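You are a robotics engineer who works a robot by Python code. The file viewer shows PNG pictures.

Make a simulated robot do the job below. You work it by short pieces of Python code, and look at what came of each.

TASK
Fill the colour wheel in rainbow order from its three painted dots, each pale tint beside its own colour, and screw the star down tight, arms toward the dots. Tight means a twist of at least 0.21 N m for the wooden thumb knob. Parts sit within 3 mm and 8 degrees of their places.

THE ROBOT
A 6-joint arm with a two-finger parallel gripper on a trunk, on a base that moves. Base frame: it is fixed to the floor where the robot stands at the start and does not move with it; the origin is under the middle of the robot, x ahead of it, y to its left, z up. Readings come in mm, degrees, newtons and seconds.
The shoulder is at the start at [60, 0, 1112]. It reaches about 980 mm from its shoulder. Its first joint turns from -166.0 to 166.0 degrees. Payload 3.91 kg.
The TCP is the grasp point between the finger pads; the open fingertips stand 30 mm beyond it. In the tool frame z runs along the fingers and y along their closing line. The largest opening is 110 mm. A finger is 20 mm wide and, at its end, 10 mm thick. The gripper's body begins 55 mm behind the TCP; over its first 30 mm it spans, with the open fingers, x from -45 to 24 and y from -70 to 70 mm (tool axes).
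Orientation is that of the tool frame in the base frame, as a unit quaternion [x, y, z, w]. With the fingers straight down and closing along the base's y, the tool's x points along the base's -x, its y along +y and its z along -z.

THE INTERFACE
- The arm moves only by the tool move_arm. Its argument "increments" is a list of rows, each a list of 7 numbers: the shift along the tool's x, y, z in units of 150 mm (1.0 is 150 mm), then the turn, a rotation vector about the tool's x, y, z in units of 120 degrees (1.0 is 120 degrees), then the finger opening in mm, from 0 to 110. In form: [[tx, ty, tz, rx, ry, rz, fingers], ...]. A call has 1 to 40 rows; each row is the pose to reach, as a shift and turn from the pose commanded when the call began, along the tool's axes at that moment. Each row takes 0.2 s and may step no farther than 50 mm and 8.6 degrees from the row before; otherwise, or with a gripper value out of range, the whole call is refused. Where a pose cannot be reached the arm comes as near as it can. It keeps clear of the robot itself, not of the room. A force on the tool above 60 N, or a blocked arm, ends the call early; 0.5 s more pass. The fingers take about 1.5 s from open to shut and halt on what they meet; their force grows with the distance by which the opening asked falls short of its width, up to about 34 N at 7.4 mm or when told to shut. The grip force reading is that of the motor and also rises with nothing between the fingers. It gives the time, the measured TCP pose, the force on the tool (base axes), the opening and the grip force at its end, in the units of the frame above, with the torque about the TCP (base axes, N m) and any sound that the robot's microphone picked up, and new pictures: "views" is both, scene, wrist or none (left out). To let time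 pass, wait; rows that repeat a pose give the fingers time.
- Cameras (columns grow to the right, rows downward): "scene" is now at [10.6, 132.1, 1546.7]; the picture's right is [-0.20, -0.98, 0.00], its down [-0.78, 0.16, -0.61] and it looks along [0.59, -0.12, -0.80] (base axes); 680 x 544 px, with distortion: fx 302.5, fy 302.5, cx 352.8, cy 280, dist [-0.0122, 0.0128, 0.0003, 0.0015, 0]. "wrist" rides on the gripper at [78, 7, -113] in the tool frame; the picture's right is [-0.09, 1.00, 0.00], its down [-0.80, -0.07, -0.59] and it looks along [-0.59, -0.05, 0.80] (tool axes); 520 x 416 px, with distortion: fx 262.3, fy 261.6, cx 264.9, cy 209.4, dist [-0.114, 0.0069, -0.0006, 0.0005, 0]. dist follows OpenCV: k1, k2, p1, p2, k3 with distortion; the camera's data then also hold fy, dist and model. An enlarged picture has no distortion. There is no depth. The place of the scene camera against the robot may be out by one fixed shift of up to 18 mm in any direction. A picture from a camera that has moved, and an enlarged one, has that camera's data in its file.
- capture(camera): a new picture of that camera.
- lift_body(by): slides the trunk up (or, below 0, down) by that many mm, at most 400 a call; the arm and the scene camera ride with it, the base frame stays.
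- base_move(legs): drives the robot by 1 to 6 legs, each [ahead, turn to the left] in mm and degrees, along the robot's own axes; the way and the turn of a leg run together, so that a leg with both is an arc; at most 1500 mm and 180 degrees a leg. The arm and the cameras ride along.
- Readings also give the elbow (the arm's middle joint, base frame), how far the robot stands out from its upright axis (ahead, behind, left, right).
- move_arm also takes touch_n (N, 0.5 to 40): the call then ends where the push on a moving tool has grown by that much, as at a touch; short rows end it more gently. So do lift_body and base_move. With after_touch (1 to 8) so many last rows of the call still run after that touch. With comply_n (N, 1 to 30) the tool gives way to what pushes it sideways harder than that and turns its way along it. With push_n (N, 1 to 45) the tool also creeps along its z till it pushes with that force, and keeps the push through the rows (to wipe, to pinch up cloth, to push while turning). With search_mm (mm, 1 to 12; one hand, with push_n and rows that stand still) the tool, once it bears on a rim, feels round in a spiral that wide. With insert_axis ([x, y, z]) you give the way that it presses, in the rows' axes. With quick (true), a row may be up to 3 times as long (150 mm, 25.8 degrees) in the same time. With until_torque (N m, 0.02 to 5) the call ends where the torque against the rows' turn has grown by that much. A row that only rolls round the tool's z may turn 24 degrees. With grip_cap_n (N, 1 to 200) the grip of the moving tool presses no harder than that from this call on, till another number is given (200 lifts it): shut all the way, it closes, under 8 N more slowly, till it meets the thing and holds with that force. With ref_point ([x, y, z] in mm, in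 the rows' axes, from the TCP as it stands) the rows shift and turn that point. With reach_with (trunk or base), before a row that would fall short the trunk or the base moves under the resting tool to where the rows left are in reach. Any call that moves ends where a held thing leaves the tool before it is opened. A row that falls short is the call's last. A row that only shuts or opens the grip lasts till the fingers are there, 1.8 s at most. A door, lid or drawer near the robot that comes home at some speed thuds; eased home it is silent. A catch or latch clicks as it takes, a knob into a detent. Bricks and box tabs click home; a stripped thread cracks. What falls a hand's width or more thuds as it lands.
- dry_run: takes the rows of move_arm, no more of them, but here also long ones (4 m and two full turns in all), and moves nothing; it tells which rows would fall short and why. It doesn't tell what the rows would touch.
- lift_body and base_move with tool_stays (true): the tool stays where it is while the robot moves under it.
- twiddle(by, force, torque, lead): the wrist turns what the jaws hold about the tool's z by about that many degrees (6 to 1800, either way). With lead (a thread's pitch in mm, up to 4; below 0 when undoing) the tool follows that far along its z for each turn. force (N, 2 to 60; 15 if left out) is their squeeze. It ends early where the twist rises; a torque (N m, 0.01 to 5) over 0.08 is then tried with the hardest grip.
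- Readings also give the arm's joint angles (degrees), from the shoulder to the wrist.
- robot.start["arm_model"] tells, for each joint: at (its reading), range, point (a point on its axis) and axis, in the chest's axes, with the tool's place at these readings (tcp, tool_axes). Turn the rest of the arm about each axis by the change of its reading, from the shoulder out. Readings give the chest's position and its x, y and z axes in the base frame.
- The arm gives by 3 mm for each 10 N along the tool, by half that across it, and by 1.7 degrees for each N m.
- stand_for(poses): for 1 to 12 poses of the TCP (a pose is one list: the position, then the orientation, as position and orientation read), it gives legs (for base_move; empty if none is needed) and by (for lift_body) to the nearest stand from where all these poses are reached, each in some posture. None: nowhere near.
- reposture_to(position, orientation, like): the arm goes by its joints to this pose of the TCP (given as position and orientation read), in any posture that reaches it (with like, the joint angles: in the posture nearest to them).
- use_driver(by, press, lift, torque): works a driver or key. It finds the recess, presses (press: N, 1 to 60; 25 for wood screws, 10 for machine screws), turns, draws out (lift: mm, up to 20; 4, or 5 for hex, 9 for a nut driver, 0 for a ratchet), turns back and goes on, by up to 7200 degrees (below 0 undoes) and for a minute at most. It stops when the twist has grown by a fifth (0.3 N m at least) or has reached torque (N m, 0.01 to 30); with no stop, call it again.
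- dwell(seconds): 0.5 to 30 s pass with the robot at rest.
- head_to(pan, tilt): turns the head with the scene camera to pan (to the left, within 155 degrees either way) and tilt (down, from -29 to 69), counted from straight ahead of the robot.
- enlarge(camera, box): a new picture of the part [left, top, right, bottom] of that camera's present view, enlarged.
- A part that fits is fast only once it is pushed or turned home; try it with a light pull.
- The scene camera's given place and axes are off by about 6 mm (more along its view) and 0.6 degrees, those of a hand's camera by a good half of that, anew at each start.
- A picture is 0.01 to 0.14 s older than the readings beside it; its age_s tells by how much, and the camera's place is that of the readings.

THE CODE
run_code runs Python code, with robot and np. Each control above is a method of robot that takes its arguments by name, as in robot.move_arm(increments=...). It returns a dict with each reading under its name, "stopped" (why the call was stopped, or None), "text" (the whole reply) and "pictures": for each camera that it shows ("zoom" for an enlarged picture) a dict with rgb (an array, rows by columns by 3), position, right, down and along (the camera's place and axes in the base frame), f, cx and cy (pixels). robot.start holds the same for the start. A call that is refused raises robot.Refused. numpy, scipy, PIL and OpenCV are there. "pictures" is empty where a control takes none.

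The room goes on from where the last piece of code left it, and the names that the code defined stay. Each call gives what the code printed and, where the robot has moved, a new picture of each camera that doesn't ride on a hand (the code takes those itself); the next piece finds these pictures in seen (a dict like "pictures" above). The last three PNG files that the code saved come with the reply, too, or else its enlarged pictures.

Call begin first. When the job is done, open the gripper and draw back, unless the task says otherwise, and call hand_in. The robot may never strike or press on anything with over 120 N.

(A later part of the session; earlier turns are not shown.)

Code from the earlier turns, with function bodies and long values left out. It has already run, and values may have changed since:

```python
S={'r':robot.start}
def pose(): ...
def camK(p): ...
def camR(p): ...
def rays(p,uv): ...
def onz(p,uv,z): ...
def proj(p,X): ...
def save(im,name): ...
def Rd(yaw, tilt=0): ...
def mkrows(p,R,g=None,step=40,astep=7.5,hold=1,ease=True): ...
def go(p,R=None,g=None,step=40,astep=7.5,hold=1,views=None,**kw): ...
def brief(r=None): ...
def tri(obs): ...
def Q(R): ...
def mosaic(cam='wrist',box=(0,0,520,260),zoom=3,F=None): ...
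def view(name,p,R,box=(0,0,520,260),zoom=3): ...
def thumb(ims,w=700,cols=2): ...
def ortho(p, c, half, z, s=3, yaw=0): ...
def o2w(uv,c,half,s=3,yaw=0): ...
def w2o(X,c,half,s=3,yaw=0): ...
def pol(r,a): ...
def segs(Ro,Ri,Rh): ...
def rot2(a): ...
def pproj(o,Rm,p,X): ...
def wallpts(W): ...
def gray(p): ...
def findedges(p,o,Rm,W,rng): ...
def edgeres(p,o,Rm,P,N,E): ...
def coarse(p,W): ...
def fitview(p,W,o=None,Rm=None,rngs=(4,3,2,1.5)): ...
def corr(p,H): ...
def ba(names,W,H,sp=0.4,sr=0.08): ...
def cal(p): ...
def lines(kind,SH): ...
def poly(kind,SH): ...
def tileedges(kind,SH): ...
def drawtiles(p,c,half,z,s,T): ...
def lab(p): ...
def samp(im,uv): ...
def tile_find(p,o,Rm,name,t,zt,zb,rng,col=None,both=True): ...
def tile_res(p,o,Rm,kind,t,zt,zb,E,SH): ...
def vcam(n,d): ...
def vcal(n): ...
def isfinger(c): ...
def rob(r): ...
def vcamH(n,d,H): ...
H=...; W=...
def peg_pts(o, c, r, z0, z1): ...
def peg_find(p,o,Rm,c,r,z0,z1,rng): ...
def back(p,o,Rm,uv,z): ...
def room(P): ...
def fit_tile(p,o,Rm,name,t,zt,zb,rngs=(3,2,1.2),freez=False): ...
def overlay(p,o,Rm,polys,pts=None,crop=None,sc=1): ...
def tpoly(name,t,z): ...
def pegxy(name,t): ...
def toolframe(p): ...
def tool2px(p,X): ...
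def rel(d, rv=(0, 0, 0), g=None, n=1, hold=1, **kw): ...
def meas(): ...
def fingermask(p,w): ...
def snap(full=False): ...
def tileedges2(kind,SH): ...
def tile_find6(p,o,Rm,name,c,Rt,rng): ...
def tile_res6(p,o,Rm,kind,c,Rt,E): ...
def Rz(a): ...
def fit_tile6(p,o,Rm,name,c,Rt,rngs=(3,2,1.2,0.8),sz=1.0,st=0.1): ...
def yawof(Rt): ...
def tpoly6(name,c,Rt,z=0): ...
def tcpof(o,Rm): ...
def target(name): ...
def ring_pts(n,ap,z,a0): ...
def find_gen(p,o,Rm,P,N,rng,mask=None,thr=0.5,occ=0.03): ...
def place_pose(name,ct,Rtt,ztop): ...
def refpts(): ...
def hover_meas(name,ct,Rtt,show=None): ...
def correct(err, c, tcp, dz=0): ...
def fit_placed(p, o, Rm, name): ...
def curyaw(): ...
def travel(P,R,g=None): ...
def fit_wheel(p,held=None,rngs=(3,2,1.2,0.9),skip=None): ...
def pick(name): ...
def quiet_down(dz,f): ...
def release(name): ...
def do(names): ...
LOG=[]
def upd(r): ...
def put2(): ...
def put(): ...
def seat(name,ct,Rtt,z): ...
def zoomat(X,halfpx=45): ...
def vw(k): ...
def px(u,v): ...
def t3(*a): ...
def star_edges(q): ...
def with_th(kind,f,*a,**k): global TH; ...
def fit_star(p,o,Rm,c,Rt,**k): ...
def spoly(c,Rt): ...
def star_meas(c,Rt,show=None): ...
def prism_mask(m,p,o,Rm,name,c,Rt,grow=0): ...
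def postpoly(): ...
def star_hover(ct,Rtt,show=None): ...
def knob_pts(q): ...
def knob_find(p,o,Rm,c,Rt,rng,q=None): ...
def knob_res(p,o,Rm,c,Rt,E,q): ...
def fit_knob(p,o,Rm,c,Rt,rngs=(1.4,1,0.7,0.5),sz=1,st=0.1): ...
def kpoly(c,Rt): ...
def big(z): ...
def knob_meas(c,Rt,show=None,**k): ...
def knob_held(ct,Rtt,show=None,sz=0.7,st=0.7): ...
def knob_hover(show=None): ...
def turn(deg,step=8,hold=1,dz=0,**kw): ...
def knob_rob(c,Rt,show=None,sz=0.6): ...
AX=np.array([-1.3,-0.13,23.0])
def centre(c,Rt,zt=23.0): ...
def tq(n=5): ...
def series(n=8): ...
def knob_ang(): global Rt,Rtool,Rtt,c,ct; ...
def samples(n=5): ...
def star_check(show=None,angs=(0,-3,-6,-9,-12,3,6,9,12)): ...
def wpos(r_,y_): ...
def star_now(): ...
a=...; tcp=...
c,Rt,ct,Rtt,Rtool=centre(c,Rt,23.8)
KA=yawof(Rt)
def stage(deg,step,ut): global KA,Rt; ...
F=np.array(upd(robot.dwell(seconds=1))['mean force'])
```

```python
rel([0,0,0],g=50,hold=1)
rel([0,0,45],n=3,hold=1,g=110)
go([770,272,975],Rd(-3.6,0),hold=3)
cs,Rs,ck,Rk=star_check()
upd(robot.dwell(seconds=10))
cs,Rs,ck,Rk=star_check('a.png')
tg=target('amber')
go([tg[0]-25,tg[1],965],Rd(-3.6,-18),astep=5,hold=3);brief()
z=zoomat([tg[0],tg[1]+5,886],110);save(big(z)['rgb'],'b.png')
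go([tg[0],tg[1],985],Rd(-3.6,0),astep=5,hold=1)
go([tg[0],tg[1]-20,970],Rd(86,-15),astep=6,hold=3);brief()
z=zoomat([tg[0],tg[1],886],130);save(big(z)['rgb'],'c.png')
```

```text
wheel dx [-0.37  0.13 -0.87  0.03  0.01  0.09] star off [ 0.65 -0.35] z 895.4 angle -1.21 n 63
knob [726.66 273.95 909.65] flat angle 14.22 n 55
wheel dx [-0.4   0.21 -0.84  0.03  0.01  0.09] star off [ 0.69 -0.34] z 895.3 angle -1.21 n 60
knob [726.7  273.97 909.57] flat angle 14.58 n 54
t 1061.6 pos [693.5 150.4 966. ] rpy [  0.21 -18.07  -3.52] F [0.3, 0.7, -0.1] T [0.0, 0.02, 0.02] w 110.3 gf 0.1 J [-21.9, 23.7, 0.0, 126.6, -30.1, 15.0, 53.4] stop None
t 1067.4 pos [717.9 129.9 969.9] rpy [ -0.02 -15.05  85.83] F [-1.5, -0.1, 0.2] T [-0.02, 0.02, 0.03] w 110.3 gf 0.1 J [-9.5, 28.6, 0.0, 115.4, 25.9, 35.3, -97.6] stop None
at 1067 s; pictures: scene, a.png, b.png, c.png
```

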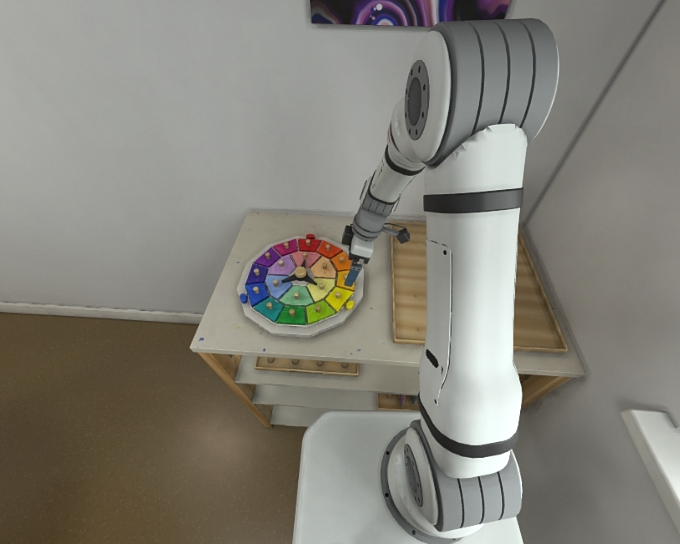

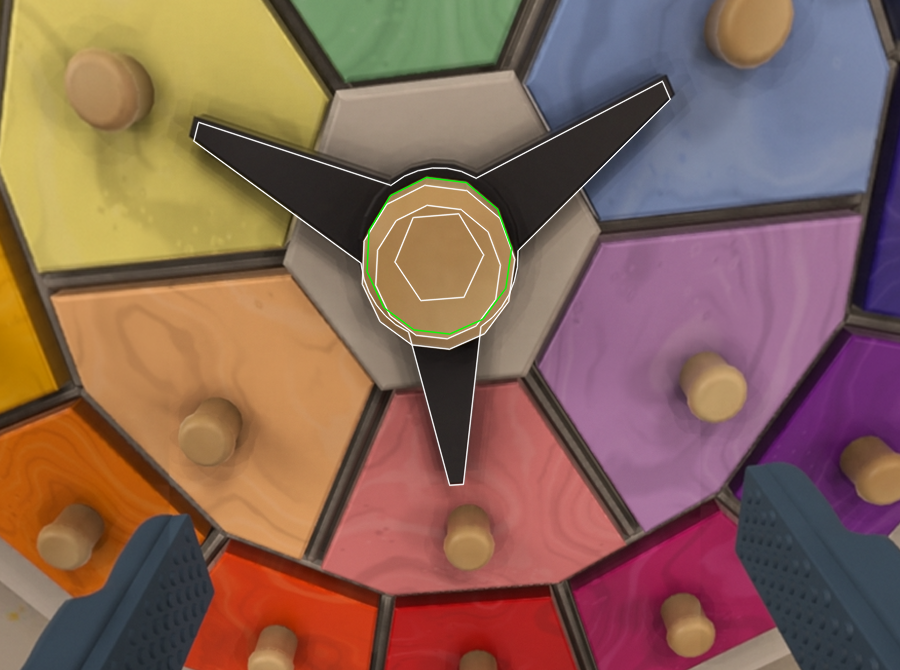

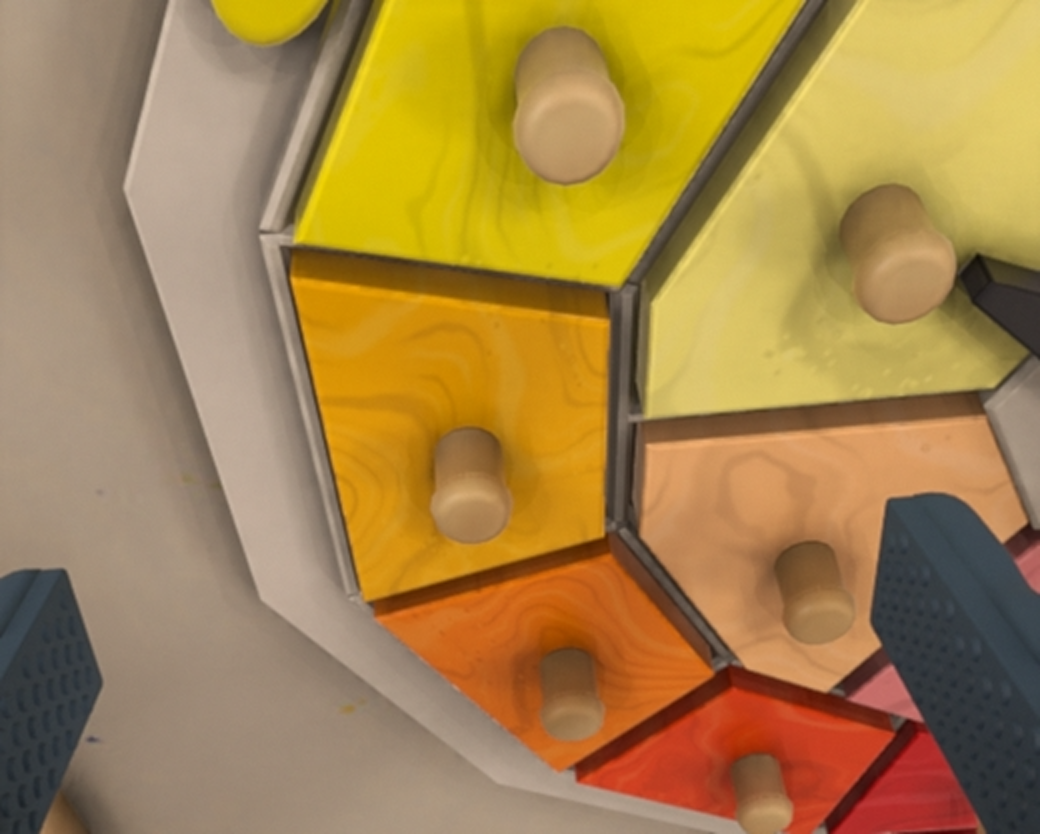

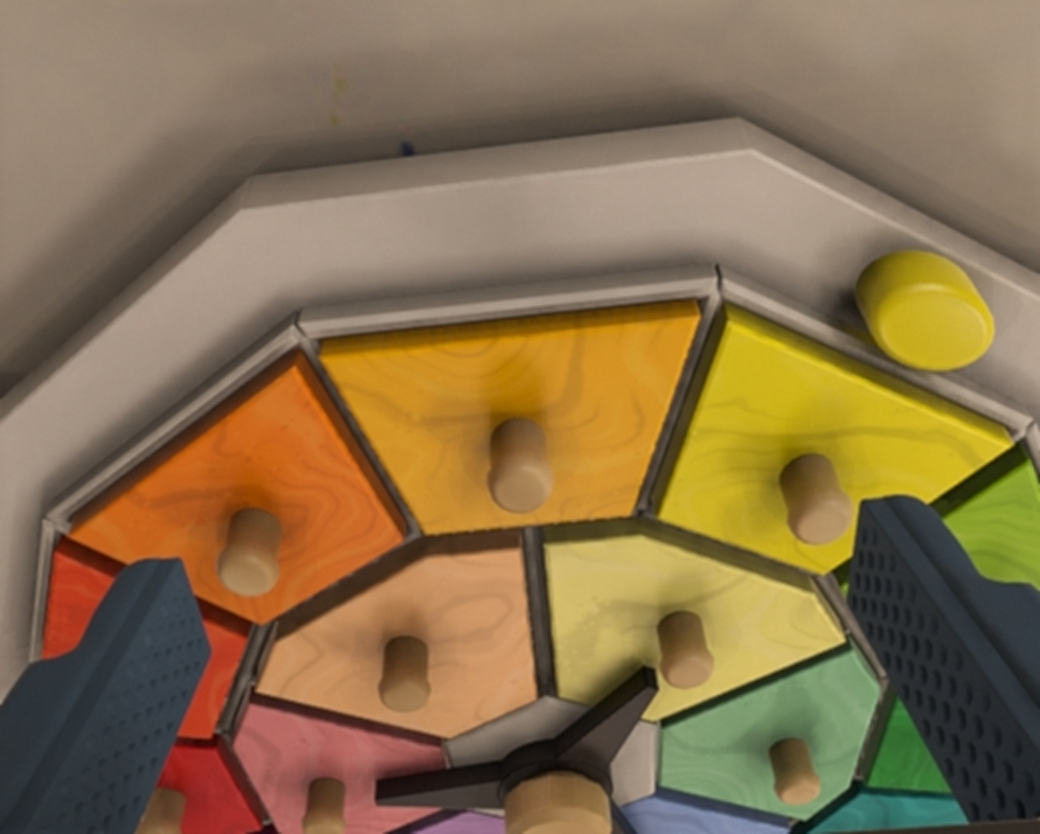

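```python
go([700,120,1050],Rd(86,0),g=110)
go([560,-100,1130],Rd(0,0),hold=3);brief()
m=mosaic('scene',(225,220,385,348),zoom=4);save(m['rgb'],'a.png')
print([l for t in LOG for l in t.split('\n') if l.startswith('out of reach')])
```

```text
t 1072.5 pos [ 560.1 -100.1 1129.5] rpy [0.12 0.34 0.34] F [0.2, -0.2, -0.1] T [0.01, 0.01, 0.03] w 110.3 gf 0.0 J [17.7, -4.9, 0.0, 129.5, -0.1, 55.7, -18.0] stop None
["out of reach, approached as far as the arm can: row 6 (row 6: the arm can't take that pose from this posture; short by 8.0 mm and 2.0 degrees)", "out of reach, approached as far as the arm can: row 1 (row 1: the arm can't take that pose from this posture; short by 30.0 mm and 2.0 degrees)", "out of reach, approached as far as the arm can: row 3 (row 3: the arm can't take that pose from this posture; short by 9.0 mm and 5.0 degrees)"]
at 1073 s; pictures: scene, a.png
```

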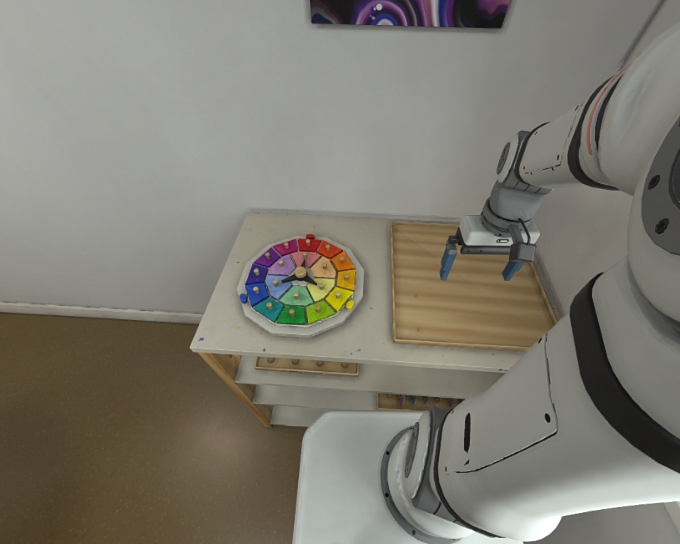

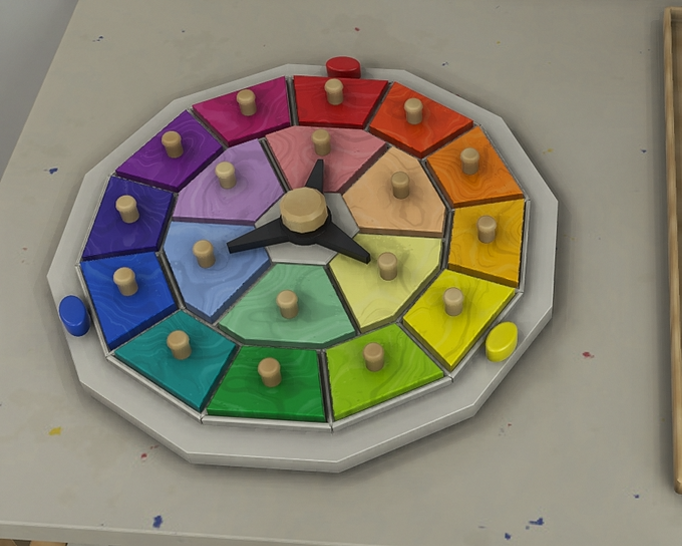

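Request:
hand_in()

```text
Handed in.
```

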